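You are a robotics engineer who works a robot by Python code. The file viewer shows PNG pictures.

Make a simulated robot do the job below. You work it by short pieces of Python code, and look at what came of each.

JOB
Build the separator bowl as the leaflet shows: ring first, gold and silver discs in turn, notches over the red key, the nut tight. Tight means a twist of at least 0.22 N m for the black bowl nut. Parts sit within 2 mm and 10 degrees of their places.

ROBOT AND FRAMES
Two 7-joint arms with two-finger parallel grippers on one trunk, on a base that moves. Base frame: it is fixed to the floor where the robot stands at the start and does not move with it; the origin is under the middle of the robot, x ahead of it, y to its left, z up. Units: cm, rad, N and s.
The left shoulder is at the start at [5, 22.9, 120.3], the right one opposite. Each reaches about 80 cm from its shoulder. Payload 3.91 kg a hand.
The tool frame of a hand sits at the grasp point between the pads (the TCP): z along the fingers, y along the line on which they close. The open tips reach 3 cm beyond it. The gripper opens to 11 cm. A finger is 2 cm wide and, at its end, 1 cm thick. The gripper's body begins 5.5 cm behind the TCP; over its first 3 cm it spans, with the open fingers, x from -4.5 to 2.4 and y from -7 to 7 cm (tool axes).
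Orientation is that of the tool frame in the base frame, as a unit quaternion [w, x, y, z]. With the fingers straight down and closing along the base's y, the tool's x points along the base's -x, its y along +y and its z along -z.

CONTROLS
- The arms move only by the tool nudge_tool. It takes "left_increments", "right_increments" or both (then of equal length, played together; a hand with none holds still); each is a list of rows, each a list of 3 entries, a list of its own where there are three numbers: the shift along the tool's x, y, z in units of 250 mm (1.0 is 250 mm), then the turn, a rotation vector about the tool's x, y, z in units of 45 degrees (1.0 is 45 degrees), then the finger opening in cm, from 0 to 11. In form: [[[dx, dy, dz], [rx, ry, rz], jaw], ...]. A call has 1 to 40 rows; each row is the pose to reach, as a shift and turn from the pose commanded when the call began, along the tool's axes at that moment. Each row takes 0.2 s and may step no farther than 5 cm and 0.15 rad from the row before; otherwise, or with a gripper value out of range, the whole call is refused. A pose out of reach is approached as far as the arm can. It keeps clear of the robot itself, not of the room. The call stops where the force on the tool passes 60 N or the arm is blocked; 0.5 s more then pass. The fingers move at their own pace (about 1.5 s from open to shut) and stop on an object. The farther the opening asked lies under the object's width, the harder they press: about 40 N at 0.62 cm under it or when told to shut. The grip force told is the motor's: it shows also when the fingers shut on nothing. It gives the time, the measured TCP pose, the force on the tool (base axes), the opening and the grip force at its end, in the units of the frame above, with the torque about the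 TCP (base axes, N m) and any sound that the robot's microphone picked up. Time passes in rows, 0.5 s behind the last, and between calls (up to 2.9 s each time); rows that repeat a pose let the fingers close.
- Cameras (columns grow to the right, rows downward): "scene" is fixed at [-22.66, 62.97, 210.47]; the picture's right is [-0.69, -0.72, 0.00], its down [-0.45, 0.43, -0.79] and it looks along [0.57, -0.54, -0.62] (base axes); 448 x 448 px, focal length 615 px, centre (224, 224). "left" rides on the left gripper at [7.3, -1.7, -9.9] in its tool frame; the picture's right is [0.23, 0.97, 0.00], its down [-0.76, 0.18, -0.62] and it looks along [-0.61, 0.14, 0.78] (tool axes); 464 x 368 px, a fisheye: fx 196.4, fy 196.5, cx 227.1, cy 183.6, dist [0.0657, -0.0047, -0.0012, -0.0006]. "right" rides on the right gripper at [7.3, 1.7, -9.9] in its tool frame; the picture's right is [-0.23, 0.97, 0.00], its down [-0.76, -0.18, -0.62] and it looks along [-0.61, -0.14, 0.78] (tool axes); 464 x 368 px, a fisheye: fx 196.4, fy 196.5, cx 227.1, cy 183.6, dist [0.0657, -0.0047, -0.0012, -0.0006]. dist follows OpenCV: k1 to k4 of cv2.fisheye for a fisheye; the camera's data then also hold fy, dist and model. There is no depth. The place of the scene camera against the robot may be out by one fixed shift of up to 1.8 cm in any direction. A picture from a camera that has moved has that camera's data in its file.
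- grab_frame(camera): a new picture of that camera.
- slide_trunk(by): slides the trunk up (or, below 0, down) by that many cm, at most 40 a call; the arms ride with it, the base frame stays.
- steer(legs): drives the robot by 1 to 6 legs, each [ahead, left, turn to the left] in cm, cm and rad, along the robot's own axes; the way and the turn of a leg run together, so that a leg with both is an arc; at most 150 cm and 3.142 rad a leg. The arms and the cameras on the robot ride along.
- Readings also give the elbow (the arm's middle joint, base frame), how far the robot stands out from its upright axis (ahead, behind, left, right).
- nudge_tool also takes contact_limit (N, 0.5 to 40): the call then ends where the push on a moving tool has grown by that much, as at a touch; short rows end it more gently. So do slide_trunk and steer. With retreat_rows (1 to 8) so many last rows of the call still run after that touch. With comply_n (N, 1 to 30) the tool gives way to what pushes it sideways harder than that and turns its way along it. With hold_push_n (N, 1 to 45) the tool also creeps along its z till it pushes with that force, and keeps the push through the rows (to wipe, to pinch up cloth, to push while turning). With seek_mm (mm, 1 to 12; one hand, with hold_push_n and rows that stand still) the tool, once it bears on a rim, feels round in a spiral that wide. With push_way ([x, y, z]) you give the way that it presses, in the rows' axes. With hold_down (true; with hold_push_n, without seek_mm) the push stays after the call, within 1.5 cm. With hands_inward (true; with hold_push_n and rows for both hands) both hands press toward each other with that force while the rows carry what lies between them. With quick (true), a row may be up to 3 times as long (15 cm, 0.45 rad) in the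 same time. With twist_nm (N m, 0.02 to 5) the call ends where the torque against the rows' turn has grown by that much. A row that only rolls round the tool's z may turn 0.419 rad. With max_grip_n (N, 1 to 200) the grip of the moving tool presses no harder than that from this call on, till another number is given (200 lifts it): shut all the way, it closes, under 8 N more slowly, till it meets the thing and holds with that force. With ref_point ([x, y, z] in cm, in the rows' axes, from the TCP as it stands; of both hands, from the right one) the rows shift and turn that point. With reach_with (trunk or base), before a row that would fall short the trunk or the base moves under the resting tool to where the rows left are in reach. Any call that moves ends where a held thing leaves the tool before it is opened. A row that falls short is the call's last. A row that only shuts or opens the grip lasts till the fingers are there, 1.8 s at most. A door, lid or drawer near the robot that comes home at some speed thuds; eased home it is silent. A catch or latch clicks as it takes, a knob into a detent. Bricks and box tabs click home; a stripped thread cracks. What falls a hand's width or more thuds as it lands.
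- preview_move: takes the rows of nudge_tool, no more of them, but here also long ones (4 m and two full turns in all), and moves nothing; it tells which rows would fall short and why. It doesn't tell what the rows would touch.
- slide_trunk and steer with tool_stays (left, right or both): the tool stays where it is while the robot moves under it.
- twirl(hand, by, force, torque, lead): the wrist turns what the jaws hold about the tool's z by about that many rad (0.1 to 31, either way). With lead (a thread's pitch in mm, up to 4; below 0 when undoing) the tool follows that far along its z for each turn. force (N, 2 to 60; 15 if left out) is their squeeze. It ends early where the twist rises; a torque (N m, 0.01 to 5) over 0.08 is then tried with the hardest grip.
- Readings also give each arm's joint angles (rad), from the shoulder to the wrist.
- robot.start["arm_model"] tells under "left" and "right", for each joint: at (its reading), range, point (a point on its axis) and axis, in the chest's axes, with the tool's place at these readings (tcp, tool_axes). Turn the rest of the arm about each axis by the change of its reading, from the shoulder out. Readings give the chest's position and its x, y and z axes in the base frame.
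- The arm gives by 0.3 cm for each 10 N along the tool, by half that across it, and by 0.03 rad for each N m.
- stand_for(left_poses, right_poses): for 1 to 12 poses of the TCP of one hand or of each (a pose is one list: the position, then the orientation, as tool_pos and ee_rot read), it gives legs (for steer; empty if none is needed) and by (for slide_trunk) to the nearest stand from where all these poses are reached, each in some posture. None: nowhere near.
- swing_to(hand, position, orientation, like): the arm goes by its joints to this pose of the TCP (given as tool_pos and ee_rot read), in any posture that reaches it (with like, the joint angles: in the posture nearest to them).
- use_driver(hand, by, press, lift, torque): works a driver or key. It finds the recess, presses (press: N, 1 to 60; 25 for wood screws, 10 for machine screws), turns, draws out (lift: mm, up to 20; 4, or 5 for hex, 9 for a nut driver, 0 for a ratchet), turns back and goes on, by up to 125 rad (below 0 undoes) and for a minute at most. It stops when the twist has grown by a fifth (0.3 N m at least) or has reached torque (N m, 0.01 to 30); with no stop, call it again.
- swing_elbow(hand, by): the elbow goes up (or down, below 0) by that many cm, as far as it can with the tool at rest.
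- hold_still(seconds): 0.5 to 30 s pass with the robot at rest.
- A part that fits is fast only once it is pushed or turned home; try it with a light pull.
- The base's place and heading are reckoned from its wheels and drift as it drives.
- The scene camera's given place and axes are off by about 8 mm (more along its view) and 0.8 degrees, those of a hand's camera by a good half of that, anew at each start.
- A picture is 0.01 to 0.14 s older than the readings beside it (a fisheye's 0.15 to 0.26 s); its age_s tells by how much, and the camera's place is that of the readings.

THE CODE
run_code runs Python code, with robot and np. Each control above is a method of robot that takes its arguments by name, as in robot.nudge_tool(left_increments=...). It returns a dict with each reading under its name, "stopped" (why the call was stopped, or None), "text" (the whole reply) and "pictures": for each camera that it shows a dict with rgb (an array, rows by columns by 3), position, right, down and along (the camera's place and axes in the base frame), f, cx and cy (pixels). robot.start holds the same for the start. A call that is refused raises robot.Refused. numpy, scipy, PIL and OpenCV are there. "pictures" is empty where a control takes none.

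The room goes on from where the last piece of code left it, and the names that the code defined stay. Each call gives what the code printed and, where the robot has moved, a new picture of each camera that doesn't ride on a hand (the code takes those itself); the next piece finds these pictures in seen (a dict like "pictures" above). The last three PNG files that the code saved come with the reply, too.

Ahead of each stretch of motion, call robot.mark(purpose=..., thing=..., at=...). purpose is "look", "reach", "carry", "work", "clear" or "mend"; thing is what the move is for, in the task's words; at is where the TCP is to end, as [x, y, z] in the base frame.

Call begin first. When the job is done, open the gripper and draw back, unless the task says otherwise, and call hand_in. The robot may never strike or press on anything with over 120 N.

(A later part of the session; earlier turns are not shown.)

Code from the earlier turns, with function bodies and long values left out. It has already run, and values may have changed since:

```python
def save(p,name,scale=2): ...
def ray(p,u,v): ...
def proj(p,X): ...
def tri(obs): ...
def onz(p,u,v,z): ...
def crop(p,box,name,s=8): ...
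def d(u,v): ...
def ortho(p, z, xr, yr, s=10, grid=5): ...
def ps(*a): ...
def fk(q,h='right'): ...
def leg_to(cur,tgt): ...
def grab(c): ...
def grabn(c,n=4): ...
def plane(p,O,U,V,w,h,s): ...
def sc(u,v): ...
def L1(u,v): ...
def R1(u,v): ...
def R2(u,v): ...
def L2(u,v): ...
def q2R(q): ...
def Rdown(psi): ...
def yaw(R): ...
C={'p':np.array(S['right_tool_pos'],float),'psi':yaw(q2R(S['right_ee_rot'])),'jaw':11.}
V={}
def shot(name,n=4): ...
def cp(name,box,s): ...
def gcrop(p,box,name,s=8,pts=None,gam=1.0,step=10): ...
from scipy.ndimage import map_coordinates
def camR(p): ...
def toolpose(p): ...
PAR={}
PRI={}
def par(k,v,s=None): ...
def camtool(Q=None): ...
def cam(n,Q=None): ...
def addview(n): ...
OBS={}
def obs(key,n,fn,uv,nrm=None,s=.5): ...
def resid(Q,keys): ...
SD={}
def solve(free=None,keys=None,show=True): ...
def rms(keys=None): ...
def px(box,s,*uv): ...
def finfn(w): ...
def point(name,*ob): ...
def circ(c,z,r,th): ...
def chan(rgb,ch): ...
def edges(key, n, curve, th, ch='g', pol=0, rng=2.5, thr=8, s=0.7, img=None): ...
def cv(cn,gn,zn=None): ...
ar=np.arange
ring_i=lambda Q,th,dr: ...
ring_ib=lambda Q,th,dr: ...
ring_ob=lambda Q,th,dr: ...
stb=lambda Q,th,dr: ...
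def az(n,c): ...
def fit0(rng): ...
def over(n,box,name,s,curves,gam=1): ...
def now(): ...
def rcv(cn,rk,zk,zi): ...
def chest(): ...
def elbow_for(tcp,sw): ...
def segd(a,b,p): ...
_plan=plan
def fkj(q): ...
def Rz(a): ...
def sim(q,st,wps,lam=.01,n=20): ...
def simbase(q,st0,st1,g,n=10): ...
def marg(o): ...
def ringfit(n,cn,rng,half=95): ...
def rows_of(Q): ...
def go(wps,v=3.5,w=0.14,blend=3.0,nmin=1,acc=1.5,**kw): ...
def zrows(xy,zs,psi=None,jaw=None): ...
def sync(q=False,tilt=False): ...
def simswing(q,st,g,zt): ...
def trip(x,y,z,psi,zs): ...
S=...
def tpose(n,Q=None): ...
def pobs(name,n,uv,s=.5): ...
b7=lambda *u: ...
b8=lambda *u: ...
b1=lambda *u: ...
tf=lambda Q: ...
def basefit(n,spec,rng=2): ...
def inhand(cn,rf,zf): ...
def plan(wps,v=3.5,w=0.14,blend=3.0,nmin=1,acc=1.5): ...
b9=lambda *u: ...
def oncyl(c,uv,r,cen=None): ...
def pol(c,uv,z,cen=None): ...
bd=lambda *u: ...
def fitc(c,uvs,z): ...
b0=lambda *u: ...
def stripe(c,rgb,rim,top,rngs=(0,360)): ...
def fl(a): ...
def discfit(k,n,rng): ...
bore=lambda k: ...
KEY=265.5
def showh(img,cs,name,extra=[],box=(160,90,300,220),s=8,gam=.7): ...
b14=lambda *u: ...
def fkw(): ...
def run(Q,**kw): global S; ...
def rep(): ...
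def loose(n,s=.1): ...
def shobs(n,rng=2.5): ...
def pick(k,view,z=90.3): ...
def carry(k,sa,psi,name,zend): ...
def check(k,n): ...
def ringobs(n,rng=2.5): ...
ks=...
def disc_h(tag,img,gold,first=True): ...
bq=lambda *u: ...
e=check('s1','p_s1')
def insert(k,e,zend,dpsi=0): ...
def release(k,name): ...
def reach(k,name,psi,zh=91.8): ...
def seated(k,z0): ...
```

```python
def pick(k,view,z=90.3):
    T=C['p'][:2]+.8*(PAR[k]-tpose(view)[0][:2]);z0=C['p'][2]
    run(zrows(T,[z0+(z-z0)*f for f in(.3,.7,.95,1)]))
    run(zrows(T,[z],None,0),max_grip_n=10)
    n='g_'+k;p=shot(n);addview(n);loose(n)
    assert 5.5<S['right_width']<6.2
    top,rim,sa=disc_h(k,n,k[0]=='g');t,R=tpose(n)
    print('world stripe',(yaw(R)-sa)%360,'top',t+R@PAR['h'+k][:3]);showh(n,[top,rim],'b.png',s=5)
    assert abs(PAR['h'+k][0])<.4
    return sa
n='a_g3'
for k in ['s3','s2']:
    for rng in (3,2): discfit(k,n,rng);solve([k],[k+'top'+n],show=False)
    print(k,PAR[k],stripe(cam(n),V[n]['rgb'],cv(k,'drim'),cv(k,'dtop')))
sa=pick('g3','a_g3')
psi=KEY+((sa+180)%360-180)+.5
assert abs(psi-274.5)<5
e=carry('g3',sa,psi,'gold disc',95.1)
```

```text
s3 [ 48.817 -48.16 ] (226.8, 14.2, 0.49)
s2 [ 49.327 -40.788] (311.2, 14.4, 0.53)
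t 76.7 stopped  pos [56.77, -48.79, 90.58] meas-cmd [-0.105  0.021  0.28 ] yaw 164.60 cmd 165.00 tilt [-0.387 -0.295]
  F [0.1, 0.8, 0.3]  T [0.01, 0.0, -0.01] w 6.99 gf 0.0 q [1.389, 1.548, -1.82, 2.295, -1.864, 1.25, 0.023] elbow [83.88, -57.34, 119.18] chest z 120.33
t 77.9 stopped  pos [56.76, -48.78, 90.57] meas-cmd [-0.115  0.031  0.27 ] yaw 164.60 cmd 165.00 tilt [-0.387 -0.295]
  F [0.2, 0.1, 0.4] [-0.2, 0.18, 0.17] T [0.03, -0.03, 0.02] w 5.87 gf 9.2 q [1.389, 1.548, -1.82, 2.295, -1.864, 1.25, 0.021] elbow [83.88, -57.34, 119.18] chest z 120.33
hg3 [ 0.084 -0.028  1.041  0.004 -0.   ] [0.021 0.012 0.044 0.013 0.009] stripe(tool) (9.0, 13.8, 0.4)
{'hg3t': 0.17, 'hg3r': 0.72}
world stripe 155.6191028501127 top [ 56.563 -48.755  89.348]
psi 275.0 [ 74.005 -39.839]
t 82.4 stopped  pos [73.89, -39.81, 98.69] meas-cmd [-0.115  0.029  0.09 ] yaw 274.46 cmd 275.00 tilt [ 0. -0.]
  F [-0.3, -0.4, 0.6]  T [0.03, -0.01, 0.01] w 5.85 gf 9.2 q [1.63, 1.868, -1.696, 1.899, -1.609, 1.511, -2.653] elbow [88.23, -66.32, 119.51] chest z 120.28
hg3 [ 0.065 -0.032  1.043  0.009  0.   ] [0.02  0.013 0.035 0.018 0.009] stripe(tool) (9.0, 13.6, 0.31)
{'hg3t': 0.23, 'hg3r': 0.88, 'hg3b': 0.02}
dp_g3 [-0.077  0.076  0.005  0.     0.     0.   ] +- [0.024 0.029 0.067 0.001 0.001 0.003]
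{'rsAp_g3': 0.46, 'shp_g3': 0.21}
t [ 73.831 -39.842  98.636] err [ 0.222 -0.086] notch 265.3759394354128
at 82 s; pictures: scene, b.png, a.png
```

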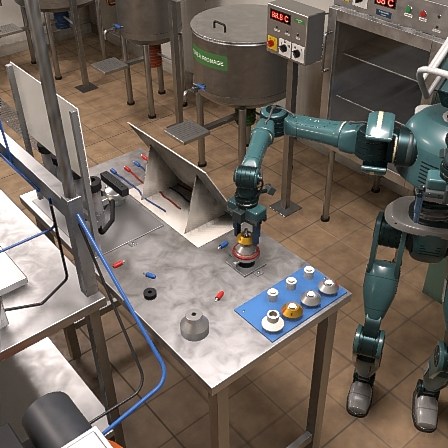

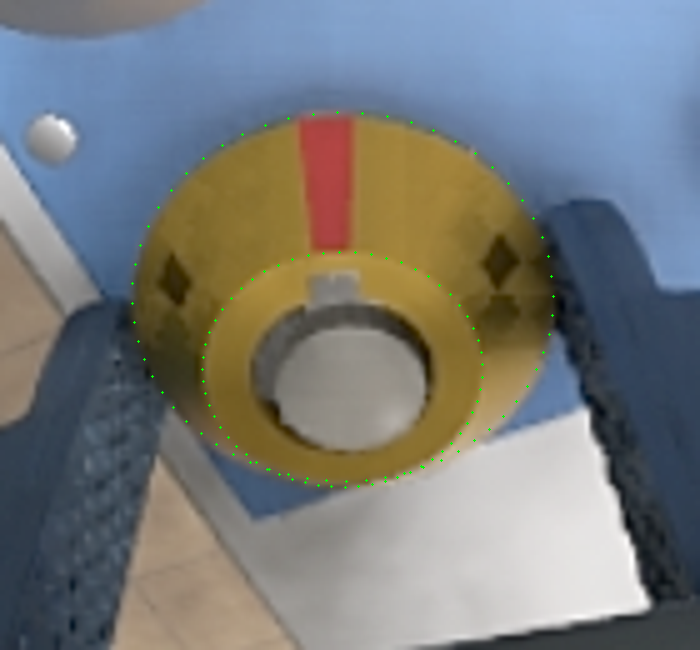

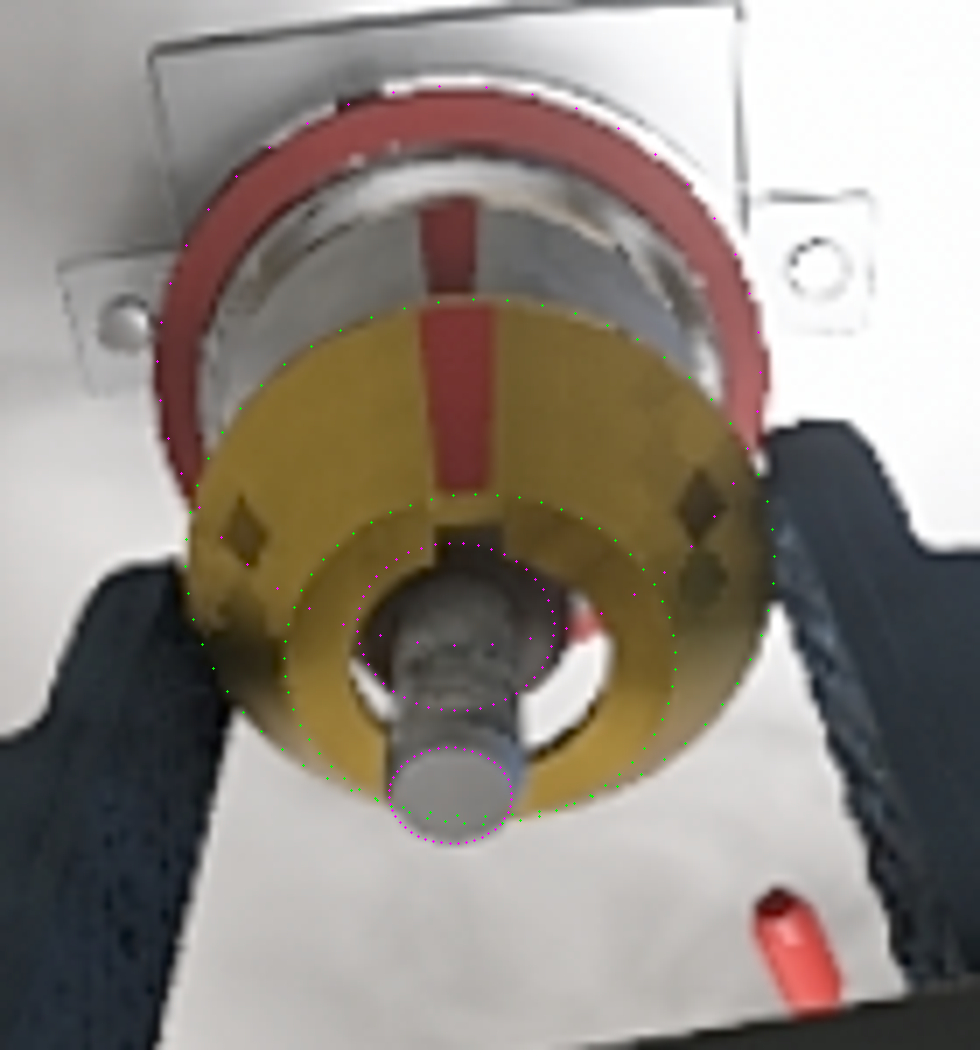

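```python
n='p_g3';pobs('screw2',n,bq((819,268)));pobs('screw',n,bq((124,324)));pobs('pc2',n,bq((150,48)));obs('top'+n,n,tf,bq((454,796)))
e=check('g3',n)
e=e-.05*Rdown(C['psi'])[:2,0]
insert('g3',e,95.0)
```

```text
hg3 [ 0.065 -0.032  1.043  0.009  0.   ] [0.02  0.013 0.035 0.018 0.009] stripe(tool) (9.0, 13.6, 0.31)
{'hg3t': 0.23, 'hg3r': 0.89, 'hg3b': 0.03}
dp_g3 [-0.06   0.076  0.008  0.     0.    -0.001] +- [0.017 0.026 0.045 0.001 0.001 0.003]
{'rsAp_g3': 0.5, 'shp_g3': 0.25, 'screw2p_g3': 0.21, 'screwp_g3': 0.59, 'pc2p_g3': 0.35, 'topp_g3': 0.17}
t [ 73.848 -39.843  98.639] err [ 0.205 -0.085] notch 265.3341661039791
t 84.3 stopped stopped in row 7 (right hand): the force on the tool changed by as much as was asked; the  pos [73.94, -39.75, 98.06] meas-cmd [-0.265  0.124  0.077] yaw 274.30 cmd 275.00 tilt [ 0.084 -0.078]
  F [-0.6, -0.1, -0.2]  T [-0.03, -0.01, 0.0] w 5.87 gf 9.3 q [1.614, 1.871, -1.709, 1.895, -1.614, 1.485, -2.658] elbow [88.02, -66.15, 119.69] chest z 120.27
[ 74.139 -39.871  97.906]
at 84 s; pictures: scene, a.png
```

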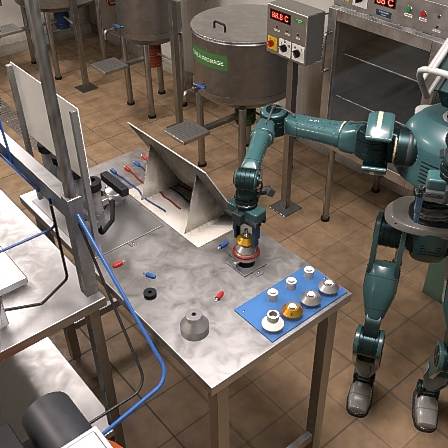

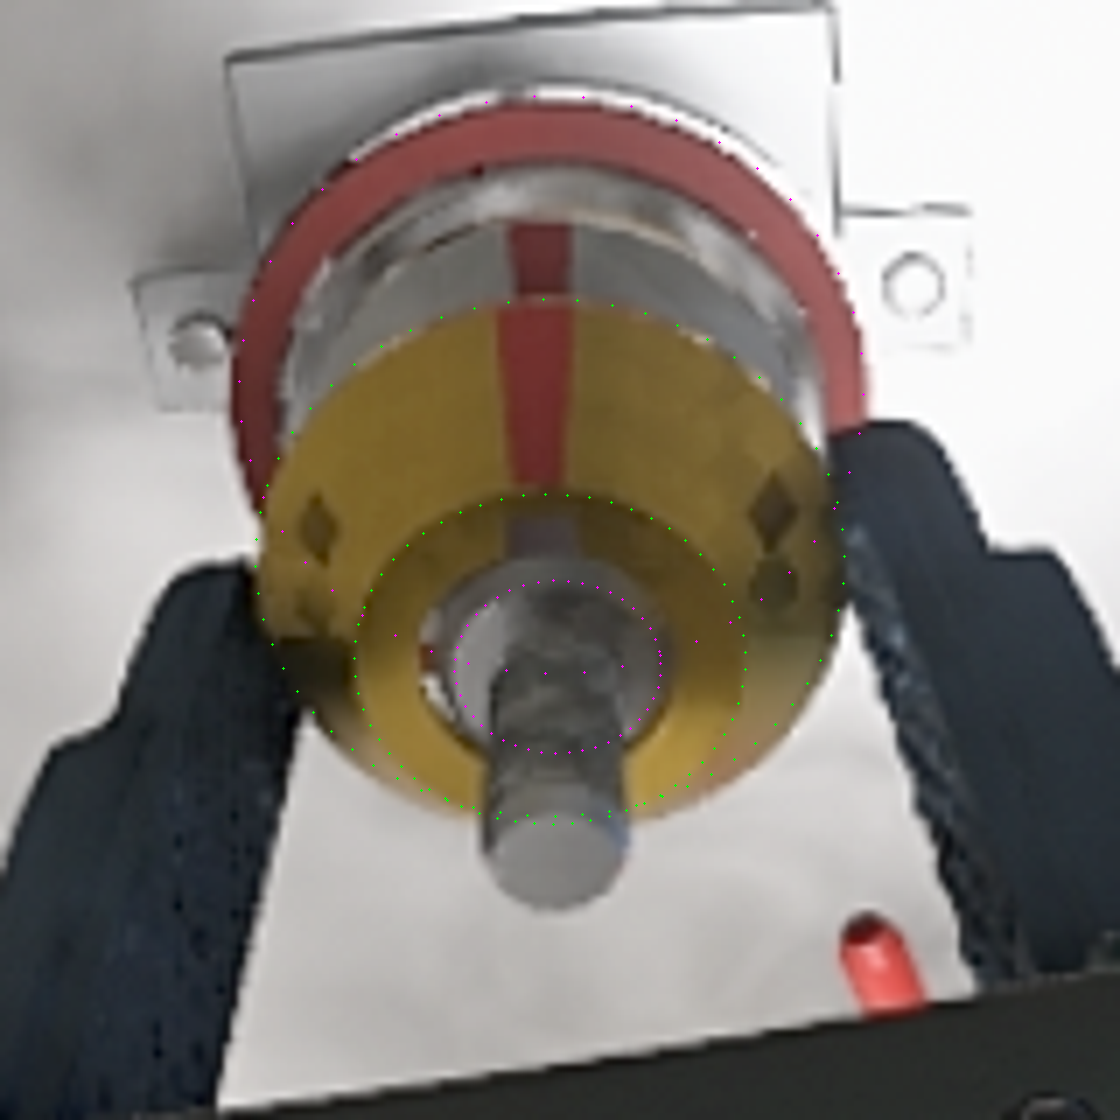

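```python
def rename(a,b):
    V[b]=V.pop(a);addview(b);loose(b)
rename('i_g3','j_g3')
n='j_g3';pobs('screw2',n,b9((913,285)));pobs('screw',n,b9((196,343)));pobs('pc2',n,b9((225,60)));obs('top'+n,n,tf,b9((556,861)))
e=check('g3',n)
assert np.linalg.norm(e)<.2
C['p'][2]=97.95
insert('g3',e*1.1,95.0)
```

```text
hg3 [ 0.064 -0.037  1.045  0.054 -0.   ] [0.021 0.014 0.035 0.021 0.009] stripe(tool) (10.2, 13.7, 0.32)
{'hg3t': 0.18, 'hg3r': 0.81, 'hg3b': 0.32}
dj_g3 [-0.028 -0.012 -0.086  0.     0.001 -0.001] +- [0.012 0.025 0.041 0.001 0.001 0.003]
{'screw2j_g3': 0.2, 'screwj_g3': 0.56, 'pc2j_g3': 0.2, 'topj_g3': 0.16, 'rsAj_g3': 0.45, 'shj_g3': 0.24}
t [ 74.111 -39.884  97.82 ] err [-0.061 -0.042] notch 264.0979018800848
t 87.2 stopped stopped in row 11 (right hand): the force on the tool changed by as much as was asked; the pos [74.03, -39.99, 95.33] meas-cmd [-0.108 -0.07   0.08 ] yaw 274.46 cmd 275.00 tilt [ 0.084 -0.078]
  F [-0.5, 0.2, 0.0]  T [-0.03, -0.02, -0.01] w 5.87 gf 9.4 q [1.573, 1.859, -1.763, 1.887, -1.632, 1.393, -2.651] elbow [87.96, -65.88, 119.83] chest z 120.27
[ 73.926 -39.975  95.169]
at 87 s; pictures: scene, a.png
```

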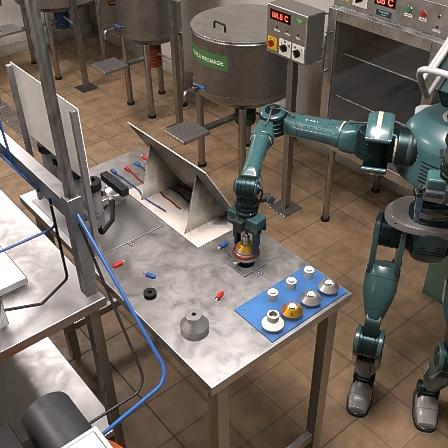

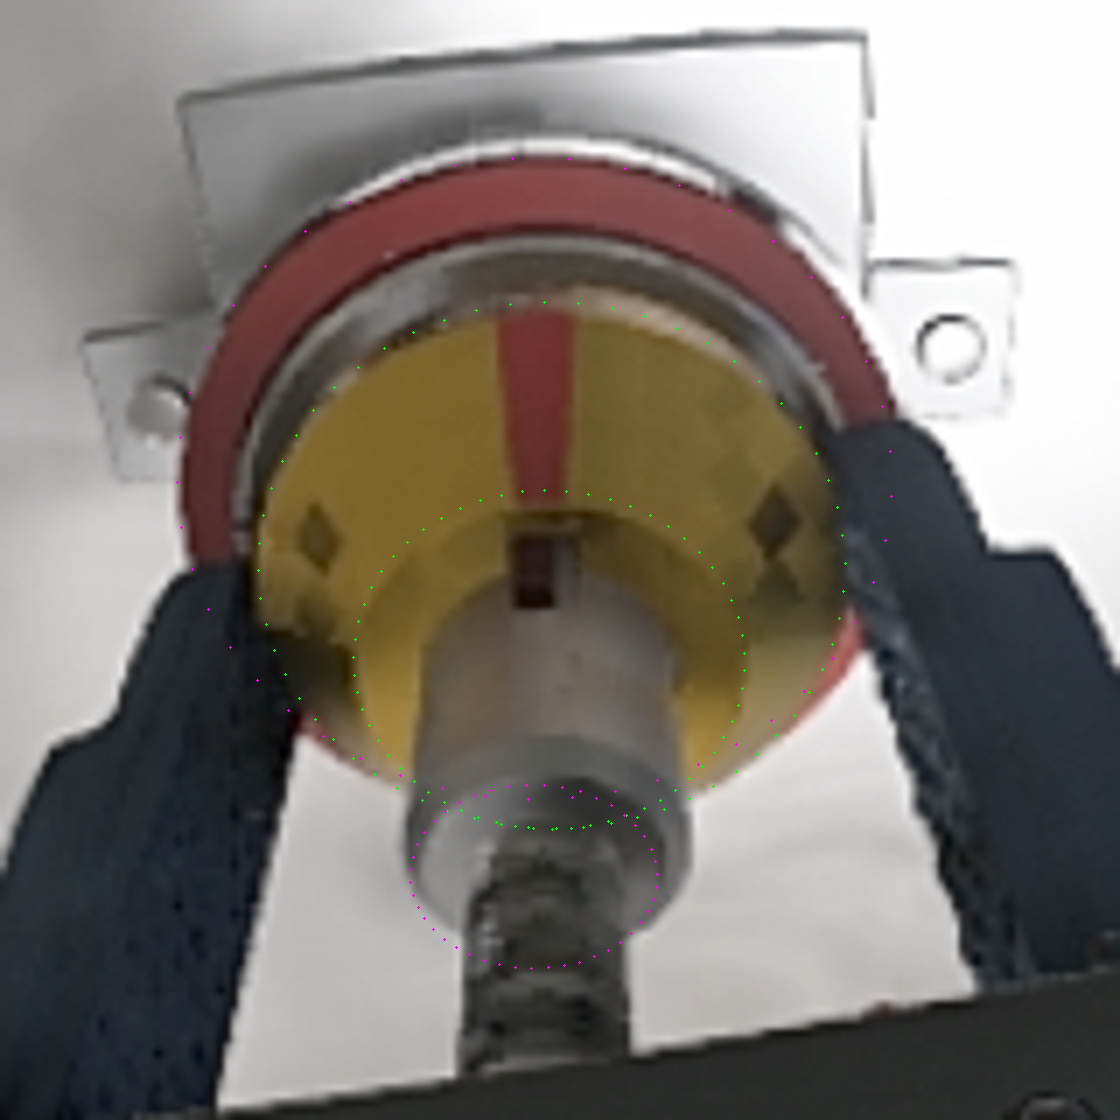

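```python
release('g3','gold disc');seated('g3',94.0)
c=cam('r_g3');sp=PAR['sp']
def keypts(a):
    u=np.array([np.cos(np.radians(a)),np.sin(np.radians(a))]);v=np.array([-u[1],u[0]])
    return np.array([[*(sp+u*r+v*s),z] for s in(-.175,.175) for r,z in[(1.38,94.1),(1.38,94.5),(1.38,94.87),(1.14,94.87)]])
gcrop(V['r_g3'],(205,130,250,170),'c.png',20,[proj(c,keypts(265.5))],gam=.55)
reach('s2','silver disc',275)
```

```text
t 87.8 stopped  pos [74.04, -39.99, 95.33] meas-cmd [-0.098 -0.07   0.03 ] yaw 274.46 cmd 275.00 tilt [ 0.084 -0.078]
  F [0.3, 0.2, 0.2]  T [0.01, -0.03, 0.01] w 6.94 gf 0.0 q [1.573, 1.859, -1.763, 1.887, -1.632, 1.393, -2.651] elbow [87.96, -65.88, 119.83] chest z 120.27
seated g3 top z 94.08197110001458 0.07771414197142257 off [-0.03   0.043] stripe (263.8, 13.4, 0.29) tool [ 74.013 -39.945  95.165] [ 74.138 -39.92   95.3  ]
t 91.0 stopped  pos [49.25, -40.64, 91.95] meas-cmd [-0.077  0.148  0.15 ] yaw 274.37 cmd 275.00 tilt [ 0.168 -0.156]
  F [0.0, -0.5, -0.7]  T [-0.02, 0.01, -0.01] w 6.94 gf 0.0 q [1.44, 1.22, -1.726, 1.97, -1.724, 1.335, -1.915] elbow [76.76, -50.25, 118.4] chest z 120.3
s2 was [ 49.327 -40.788] now [ 49.475 -40.82 ] tool [ 49.285 -40.608  91.829] (311.5, 13.0, 0.43)
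{'s2_r': 0.37, 's2_t': 0.36}
at 91 s; pictures: scene, b.png, c.png, a.png
```

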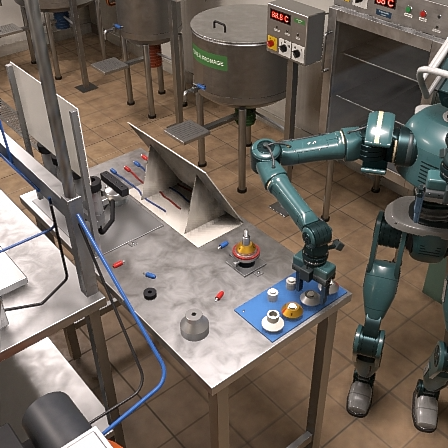

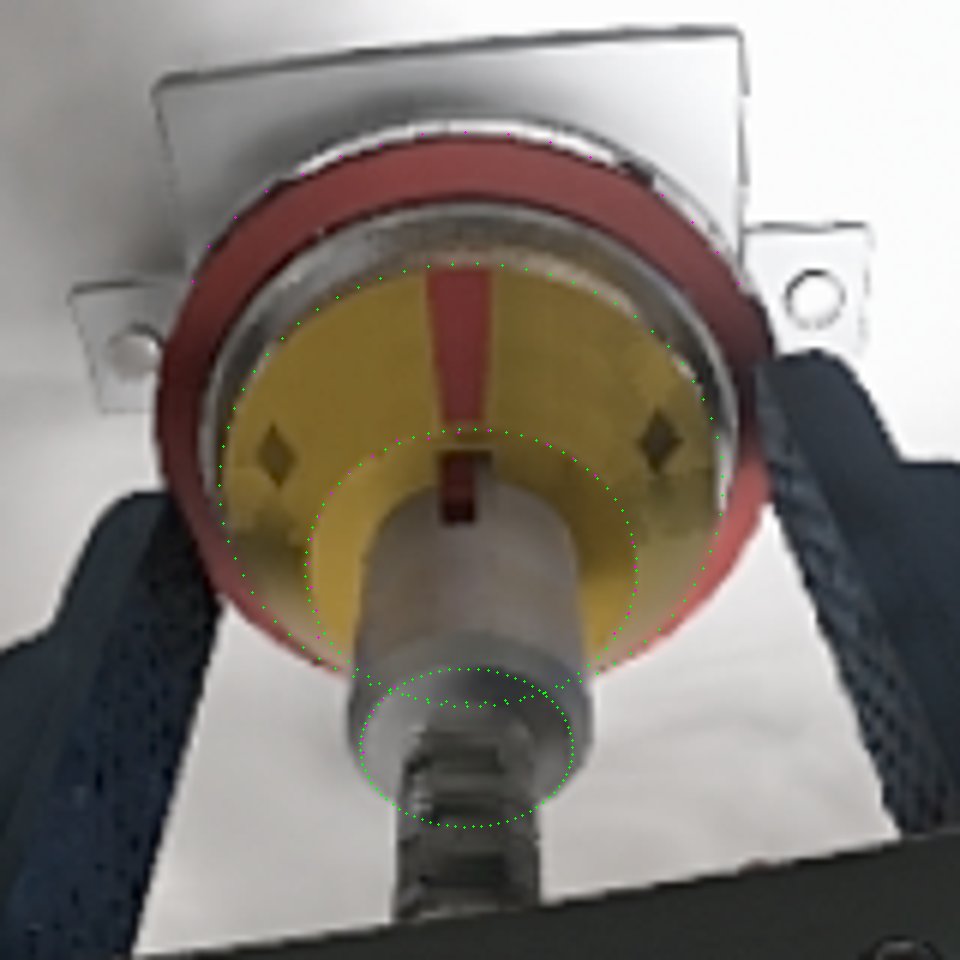

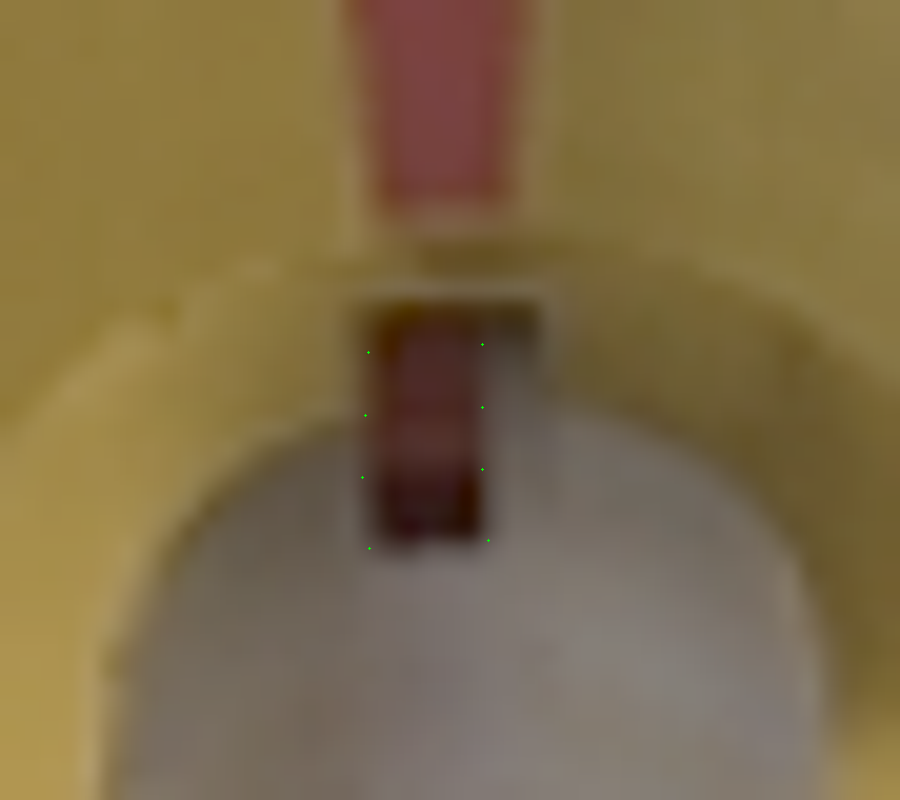

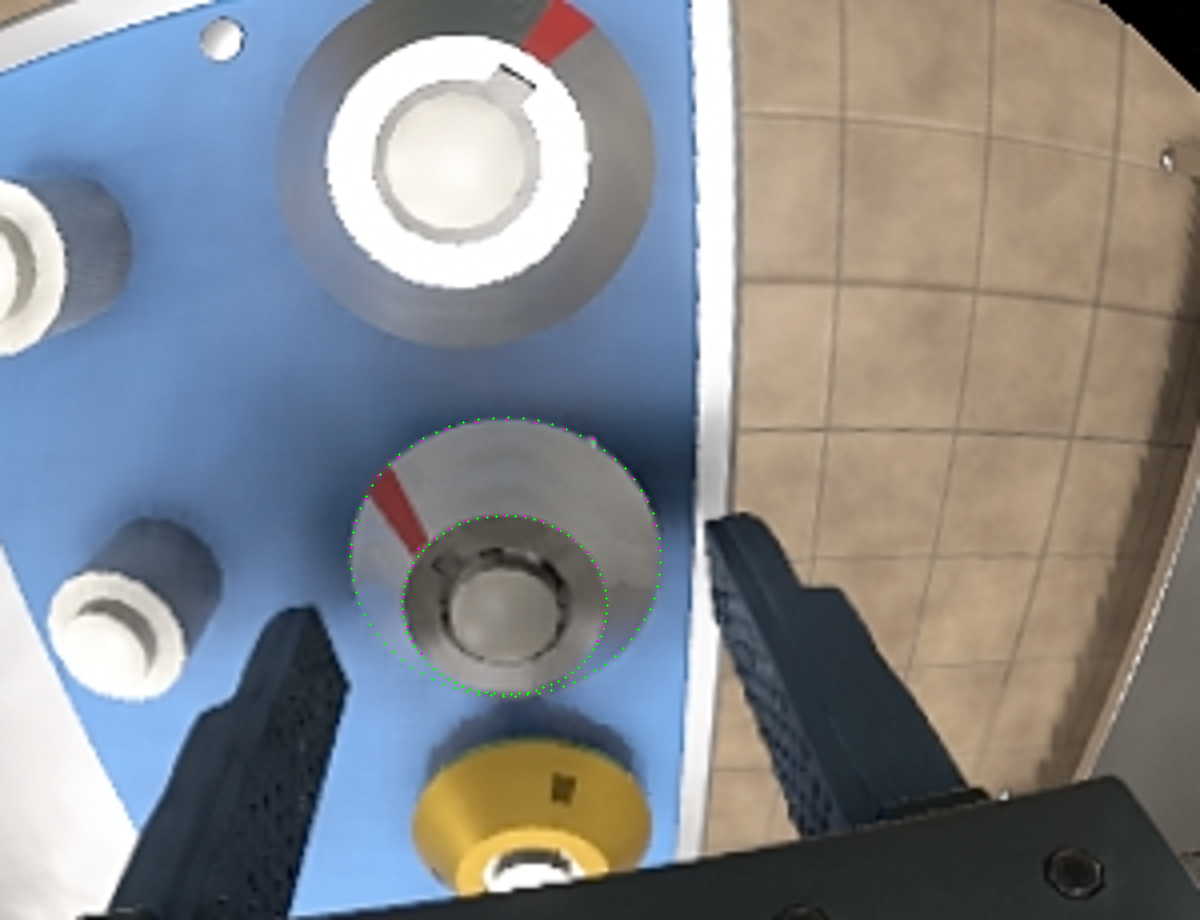

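```python
def carry(k,sa,psi,name,zend):
    T=np.array([74.08,-39.91])-(Rdown(psi)@PAR['h'+k][:3])[:2];print('psi',psi,T)
    robot.mark(purpose='carry',thing=name,at=fl([*T,zend]))
    p0=C['p'][:2];u=(p0-T)/np.linalg.norm(p0-T);ps0=C['psi']
    Q=_plan([((*p0,94),None,None),((*(T+7*u),103.6),psi+(ps0-psi)*.3,None),((*T,103.8),psi,None),((*T,100.4),psi,None)],v=3,w=.147,blend=2,acc=1.5)
    run(np.vstack([Q,zrows(T,[99.6,99.05,98.75,98.6,98.53,98.5],psi)]))
    n='p_'+k;p=shot(n);addview(n);loose(n)
    return check(k,n)
for rng in (3,2): discfit('s3','a_s2',rng);solve(['s3'],['s3topa_s2'],show=False)
print(PAR['s3'],stripe(cam('a_s2'),V['a_s2']['rgb'],cv('s3','drim'),cv('s3','dtop')))
sa=pick('s2','a_s2')
psi=KEY+((sa+180)%360-180)+1.0
assert abs(psi-229.5)<5
e=carry('s2',sa,psi,'silver disc',95.4)
```

```text
[ 48.975 -48.137] (226.5, 14.2, 0.51)
t 92.0 stopped  pos [49.46, -40.95, 90.38] meas-cmd [-0.019  0.008  0.08 ] yaw 274.37 cmd 275.00 tilt [ 0.168 -0.156]
  F [0.1, 0.6, 0.5]  T [0.02, 0.01, 0.0] w 6.94 gf 0.1 q [1.408, 1.215, -1.74, 1.962, -1.751, 1.3, -1.911] elbow [76.67, -50.44, 117.79] chest z 120.3
t 93.2 stopped  pos [49.45, -40.95, 90.38] meas-cmd [-0.029  0.008  0.08 ] yaw 274.46 cmd 275.00 tilt [ 0.168 -0.156]
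  F [0.4, 0.5, 0.1] [-0.16, -0.04, -0.02] T [0.01, -0.03, -0.03] w 5.86 gf 11.2 q [1.408, 1.215, -1.74, 1.962, -1.751, 1.3, -1.911] elbow [76.67, -50.44, 117.79] chest z 120.3
hs2 [ 0.029 -0.026  1.027  0.005  0.002] [0.02  0.012 0.04  0.012 0.008] stripe(tool) (322.4, 13.0, 0.41)
{'hs2t': 0.25, 'hs2r': 0.37}
world stripe 311.9081748942446 top [ 49.48  -40.825  89.359]
psi 228.89999999999998 [ 74.079 -39.871]
t 97.1 stopped  pos [74.11, -39.93, 98.58] meas-cmd [ 0.031 -0.059  0.08 ] yaw 228.52 cmd 228.90 tilt [-0.162 -0.199]
  F [-0.2, -0.7, -0.2]  T [0.0, -0.02, -0.01] w 5.86 gf 10.5 q [1.545, 1.871, -1.632, 1.895, -1.587, 1.489, -1.862] elbow [88.12, -65.97, 120.1] chest z 119.97
hs2 [ 0.061 -0.018  1.013 -0.011  0.001] [0.018 0.011 0.033 0.014 0.009] stripe(tool) (322.4, 13.8, 0.49)
{'hs2t': 0.15, 'hs2r': 0.21, 'hs2b': 0.12}
dp_s2 [ 0.046  0.022  0.129 -0.     0.    -0.   ] +- [0.029 0.02  0.077 0.001 0.001 0.003]
{'rsAp_s2': 0.15, 'shp_s2': 0.46}
t [ 74.145 -39.918  98.714] err [-0.025 -0.008] notch 266.09373773484526
at 97 s; pictures: scene, b.png, a.png
```

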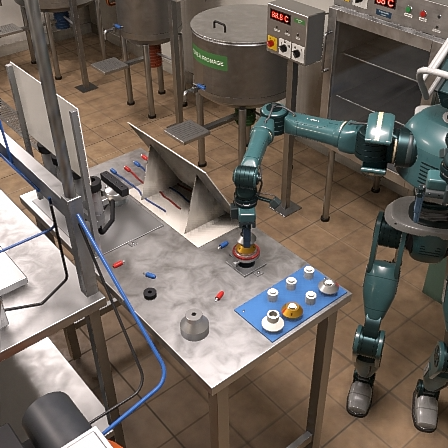

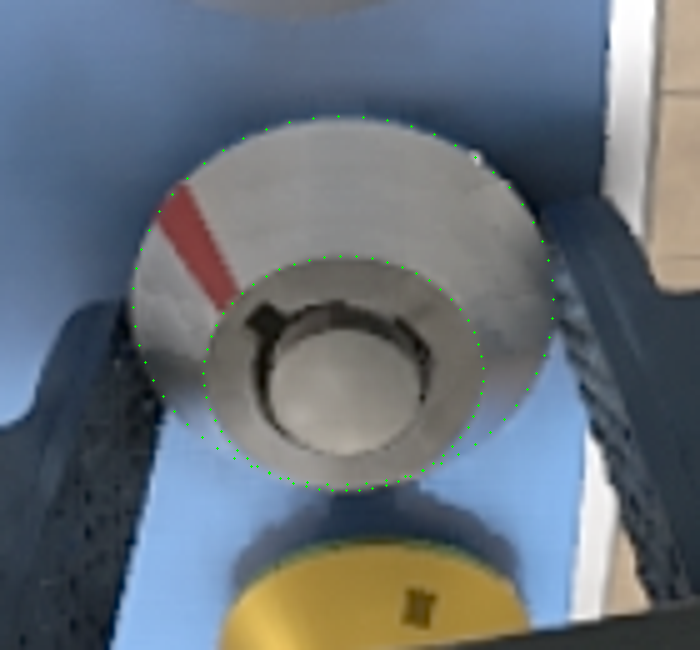

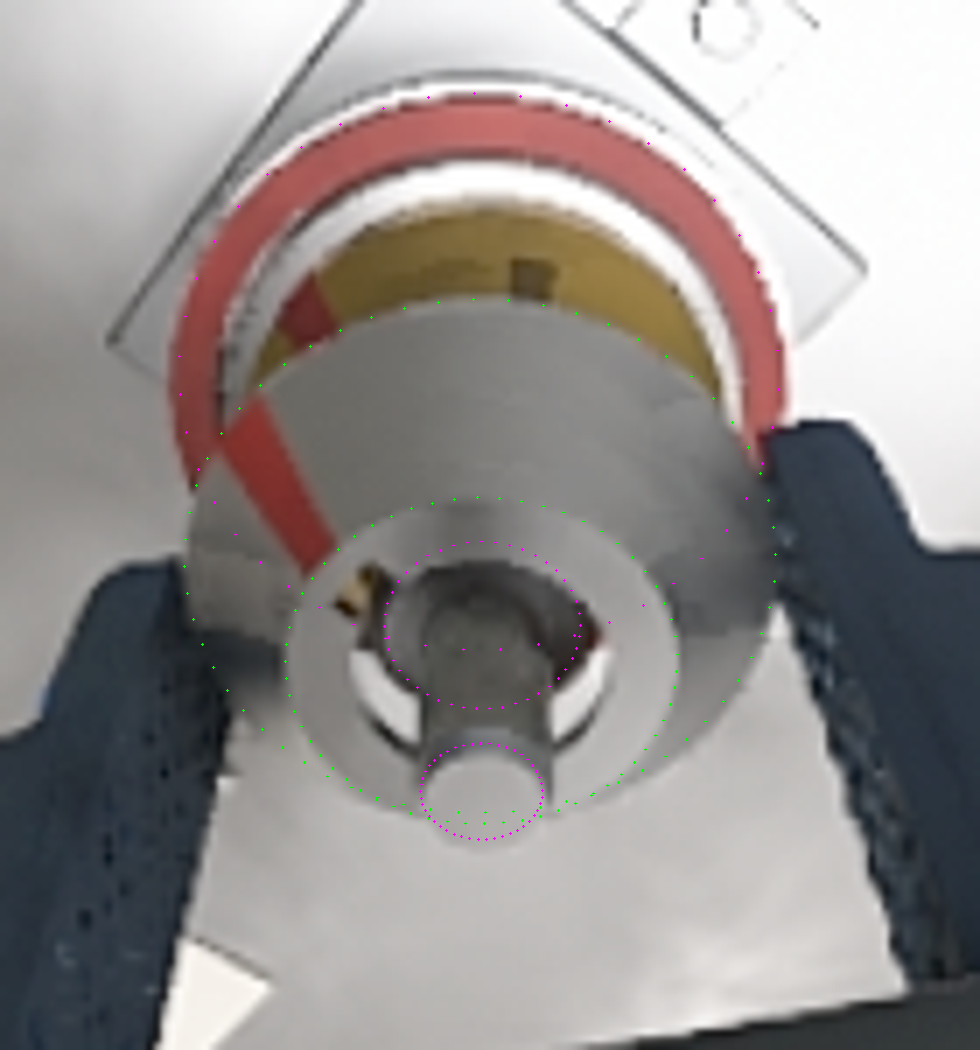

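```python
n='p_s2';pobs('screw2',n,bq((725,23)));pobs('pc3',n,bq((868,268)));pobs('pc2',n,bq((106,342)));obs('top'+n,n,tf,bq((483,800)))
e=check('s2',n)
e=.8*e-.03*Rdown(C['psi'])[:2,0]
insert('s2',e,95.3)
```

```text
hs2 [ 0.061 -0.018  1.013 -0.011  0.001] [0.018 0.011 0.033 0.014 0.009] stripe(tool) (322.4, 13.8, 0.49)
{'hs2t': 0.15, 'hs2r': 0.22, 'hs2b': 0.12}
dp_s2 [ 0.051  0.026  0.081  0.     0.    -0.   ] +- [0.024 0.018 0.053 0.001 0.001 0.003]
{'rsAp_s2': 0.17, 'shp_s2': 0.67, 'screw2p_s2': 0.19, 'pc3p_s2': 0.13, 'pc2p_s2': 0.24, 'topp_s2': 0.53}
t [ 74.15  -39.913  98.667] err [-0.03  -0.013] notch 266.09147487424593
t 100.4 stopped stopped in row 13 (right hand): the force on the tool changed by as much as was asked; the pos [73.97, -39.89, 95.69] meas-cmd [-0.105 -0.031  0.063] yaw 228.52 cmd 228.90 tilt [-0.162 -0.199]
  F [0.6, -0.2, 0.1]  T [-0.01, -0.01, -0.02] w 5.86 gf 10.4 q [1.567, 1.857, -1.749, 1.883, -1.621, 1.401, -1.855] elbow [88.28, -65.91, 120.12] chest z 120.24
[ 73.903 -39.938  95.565]
at 100 s; pictures: scene, a.png
```

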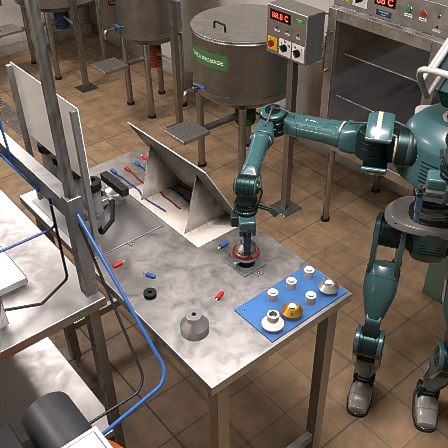

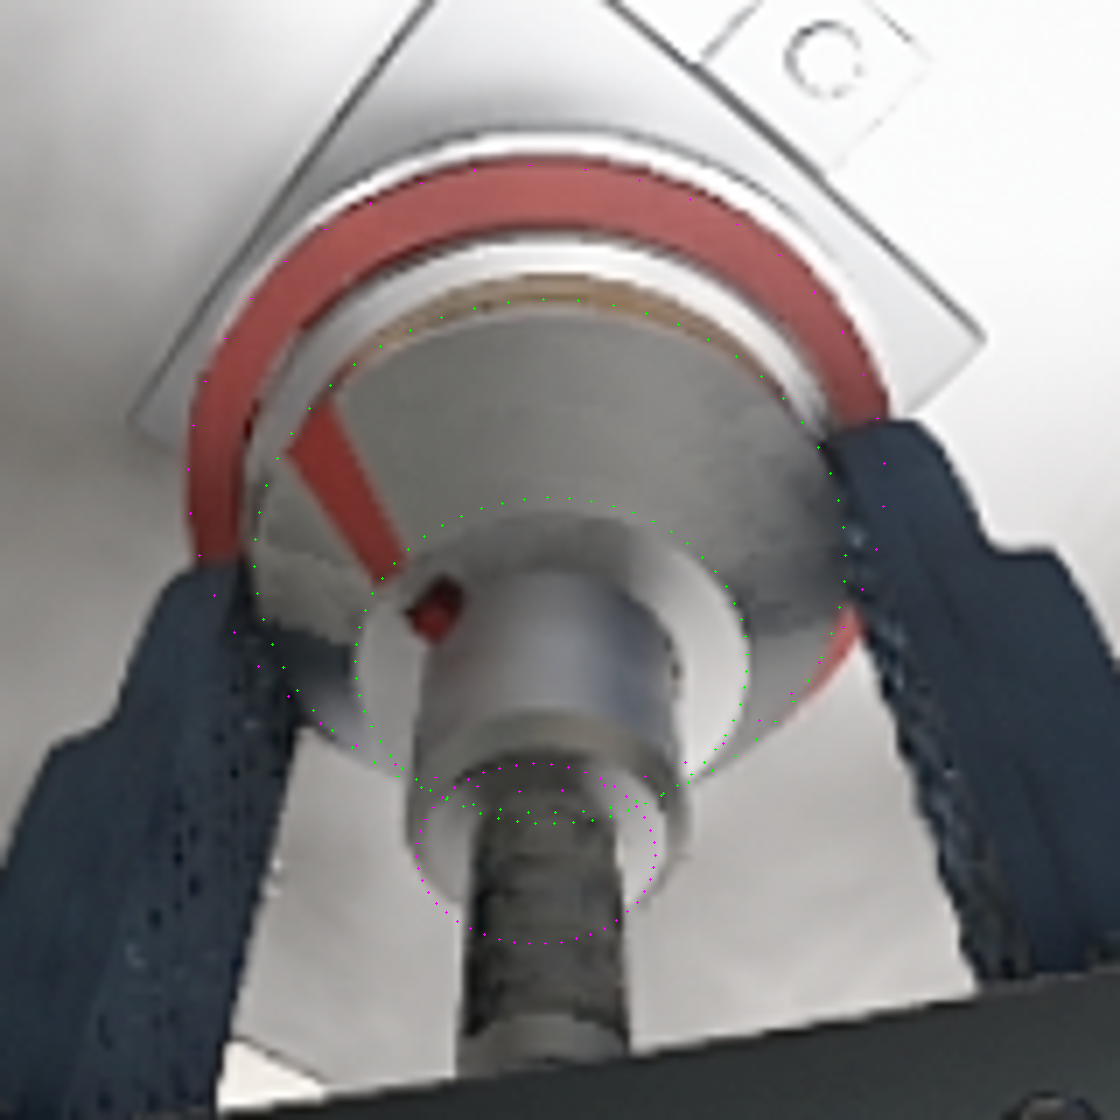

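```python
release('s2','silver disc');seated('s2',94.35)
reach('g1','gold disc',290)
def marks(c,rgb,rim,top,th0):
    th=ar(th0-25,th0+25,.5);a=rgb.astype(float);I=a[...,0]+a[...,1]
    A_=rim(PAR,th,0);B_=top(PAR,th,0)
    v=np.mean([map_coordinates(I,proj(c,A_*(1-f)+B_*f).T[::-1],order=1) for f in np.linspace(.4,.58,5)],0)
    v=v/np.polyval(np.polyfit(np.r_[th[:20],th[-20:]],np.r_[v[:20],v[-20:]],1),th);w=np.clip((1-v)/(1-v.min())-.3,0,.4)
    return round(float(w@th/w.sum()),1),round(float(w.sum()/.8),1),round(float(v.min()),2)
for n,k,a in [('a_g3','g3',156),('v12','g3',156),('v19','g1',67),('a_s2','g1',67),('a_g1','g1',67)]:
    print(n,[marks(cam(n),V[n]['rgb'],cv(k,'drim'),cv(k,'dtop'),a+o) for o in(-60,60,180)])
```

```text
t 101.0 stopped  pos [73.89, -39.8, 95.65] meas-cmd [-0.185  0.059 -0.027] yaw 228.52 cmd 228.90 tilt [-0.162 -0.199]
  F [0.3, 0.0, 0.1]  T [-0.01, 0.02, -0.01] w 6.97 gf 0.1 q [1.567, 1.855, -1.749, 1.881, -1.621, 1.401, -1.854] elbow [88.28, -65.91, 120.12] chest z 120.24
seated s2 top z 94.40782556623923 0.06808726789153752 off [-0.005  0.056] stripe (265.3, 13.9, 0.49) tool [ 74.048 -39.946  95.641] [ 74.075 -39.859  95.677]
t 104.2 stopped  pos [49.85, -33.41, 91.86] meas-cmd [-0.013  0.25   0.06 ] yaw 289.54 cmd 290.00 tilt [-0.066 -0.094]
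  F [0.0, -0.1, 0.0]  T [0.0, -0.01, 0.02] w 6.97 gf 0.2 q [1.403, 1.138, -1.656, 1.676, -1.665, 1.342, -2.4] elbow [74.82, -48.81, 117.74] chest z 120.49
g1 was [ 49.863 -33.66 ] now [ 49.903 -33.582] tool [ 49.731 -33.508  91.725] (68.6, 14.1, 0.19)
{'g1_r': 0.3, 'g1_t': 0.25}
a_g3 [(95.1, 12.5, 0.36), (217.9, 11.7, 0.4), (334.0, 15.5, 0.93)]
v12 [(96.3, 13.1, 0.39), (217.4, 10.3, 0.75), (333.8, 11.6, 0.48)]
v19 [(4.5, 12.3, 0.46), (127.9, 12.5, 0.66), (244.7, 11.7, 0.48)]
a_s2 [(16.6, 5.5, 0.72), (130.9, 9.6, 0.96), (247.0, 12.6, 0.48)]
a_g1 [(8.2, 12.9, 0.44), (125.8, 20.0, 0.81), (245.8, 11.8, 0.43)]
at 104 s; pictures: scene, b.png, a.png
```

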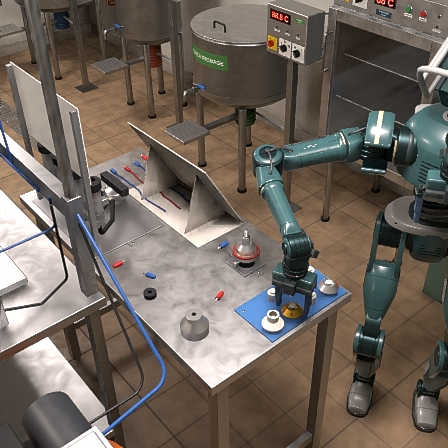

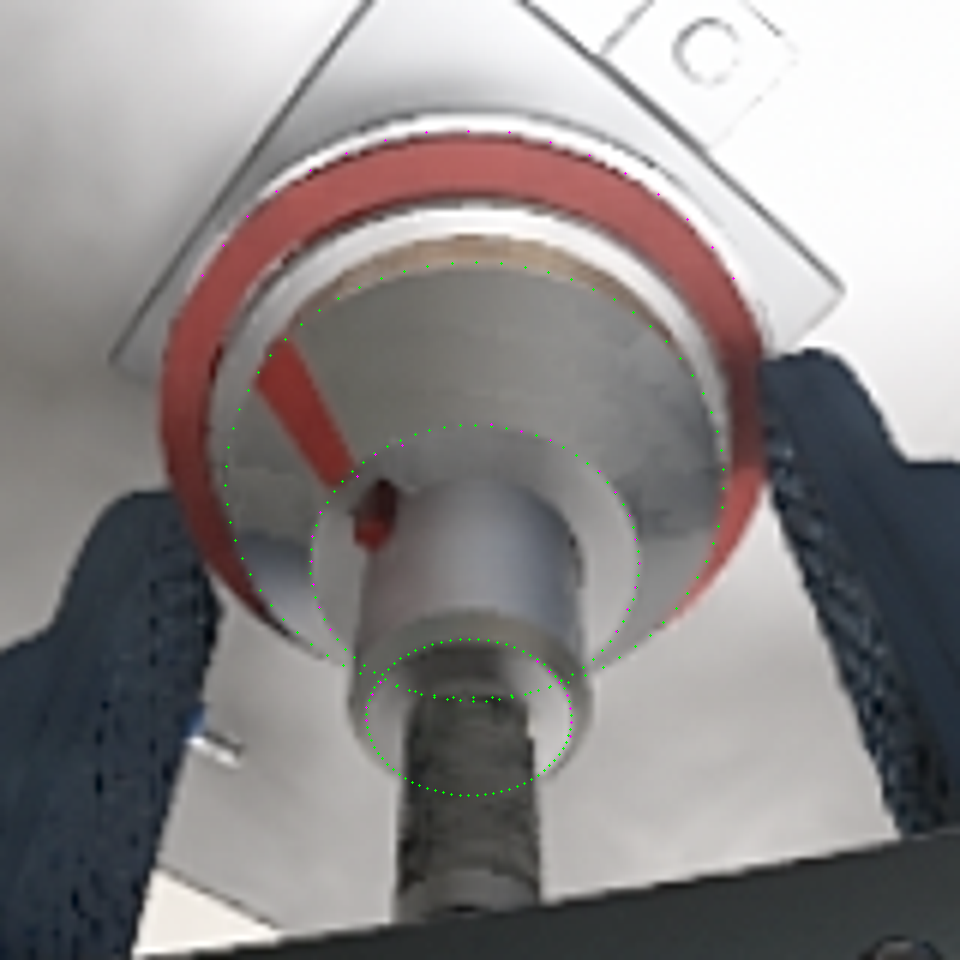

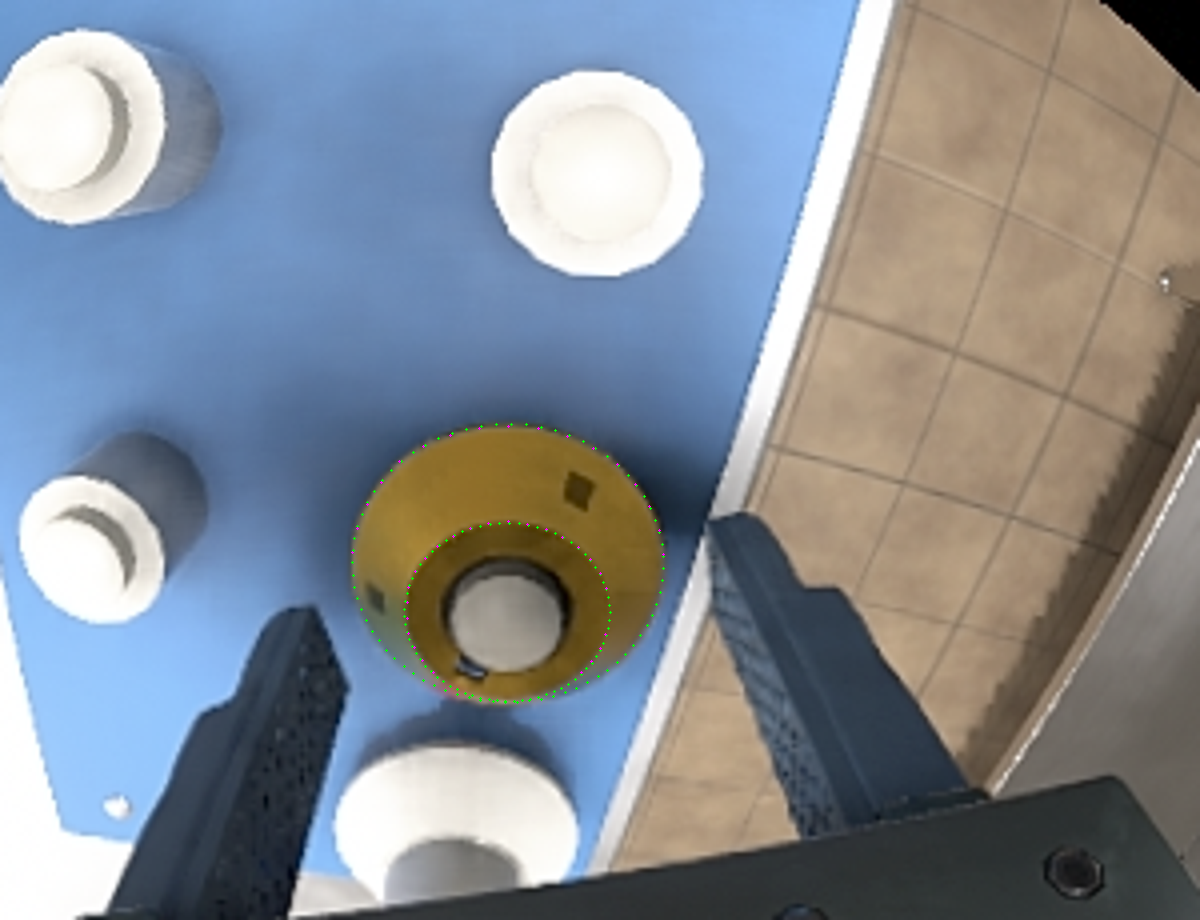

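```python
sa=pick('g1','a_g1')
def hcurves(k):
    cn='h'+k;return inhand(cn,lambda Q:Q['dtop'][0],lambda Q:0),inhand(cn,lambda Q:Q['drim'][0],lambda Q:Q['dtop'][1]-Q['drim'][1])
top,rim=hcurves('g1');s0=yaw(tpose('g_g1')[1])-66.5
mk=[marks(cam(None),V['g_g1']['rgb'],rim,top,s0+o) for o in(60,-180)];print(s0,mk)
sa=np.mean([s0,mk[1][0]+180]);assert abs(sa-s0)<2.5
psi=KEY+((sa+180)%360-180)+.6
e=carry('g1',sa,psi,'gold disc',95.8)
top,rim=hcurves('g1');print([marks(cam(None),V['p_g1']['rgb'],rim,top,s0+o) for o in(60,-180)],yaw(tpose('p_g1')[1]))
```

```text
t 105.2 stopped  pos [50.07, -33.62, 90.48] meas-cmd [0.069 0.099 0.18 ] yaw 289.54 cmd 290.00 tilt [-0.066 -0.094]
  F [-0.1, 0.9, -0.2]  T [0.0, -0.01, -0.02] w 6.97 gf 0.2 q [1.375, 1.134, -1.663, 1.667, -1.679, 1.309, -2.4] elbow [74.77, -48.88, 117.58] chest z 120.49
t 106.4 stopped  pos [50.09, -33.63, 90.48] meas-cmd [0.089 0.089 0.18 ] yaw 289.54 cmd 290.00 tilt [-0.066 -0.094]
  F [-0.2, 0.6, 0.2] [-0.02, -0.01, -0.08] T [-0.01, 0.01, -0.03] w 5.94 gf 10.7 q [1.375, 1.136, -1.663, 1.669, -1.679, 1.309, -2.4] elbow [74.77, -48.88, 117.58] chest z 120.49
hg1 [-0.092 -0.021  1.048  0.007  0.003] [0.022 0.013 0.047 0.013 0.009] stripe(tool) (42.1, 4.0, 0.02)
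{'hg1t': 0.14, 'hg1r': 0.54}
world stripe 247.3752471133944 top [ 50.001 -33.528  89.416]
222.9752471133944 [(276.1, 19.9, 0.23), (44.0, 12.0, 0.45)]
psi 129.5876235566972 [ 74.037 -39.825]
t 112.3 stopped  pos [73.95, -39.92, 98.53] meas-cmd [-0.087 -0.095  0.03 ] yaw 129.33 cmd 129.59 tilt [-0.153 -0.055]
  F [-0.4, 0.4, 0.0]  T [0.03, -0.03, 0.04] w 5.91 gf 10.4 q [1.55, 1.873, -1.635, 1.899, -1.588, 1.485, -0.131] elbow [88.22, -66.01, 120.22] chest z 120.08
hg1 [-0.082 -0.025  1.05   0.014  0.002] [0.021 0.013 0.034 0.016 0.009] stripe(tool) (41.1, 7.3, 0.02)
{'hg1t': 0.14, 'hg1r': 0.74, 'hg1b': 0.14}
dp_g1 [ 0.094 -0.159  0.076 -0.    -0.    -0.   ] +- [0.017 0.027 0.063 0.001 0.001 0.003]
{'rsAp_g1': 0.14, 'shp_g1': 0.46}
t [ 74.054 -39.978  98.604] err [0.013 0.069] notch 88.41024800989877
[(278.7, 15.1, 0.28), (44.1, 11.7, 0.53)] 129.51024800989876
at 112 s; pictures: scene, b.png, a.png
```

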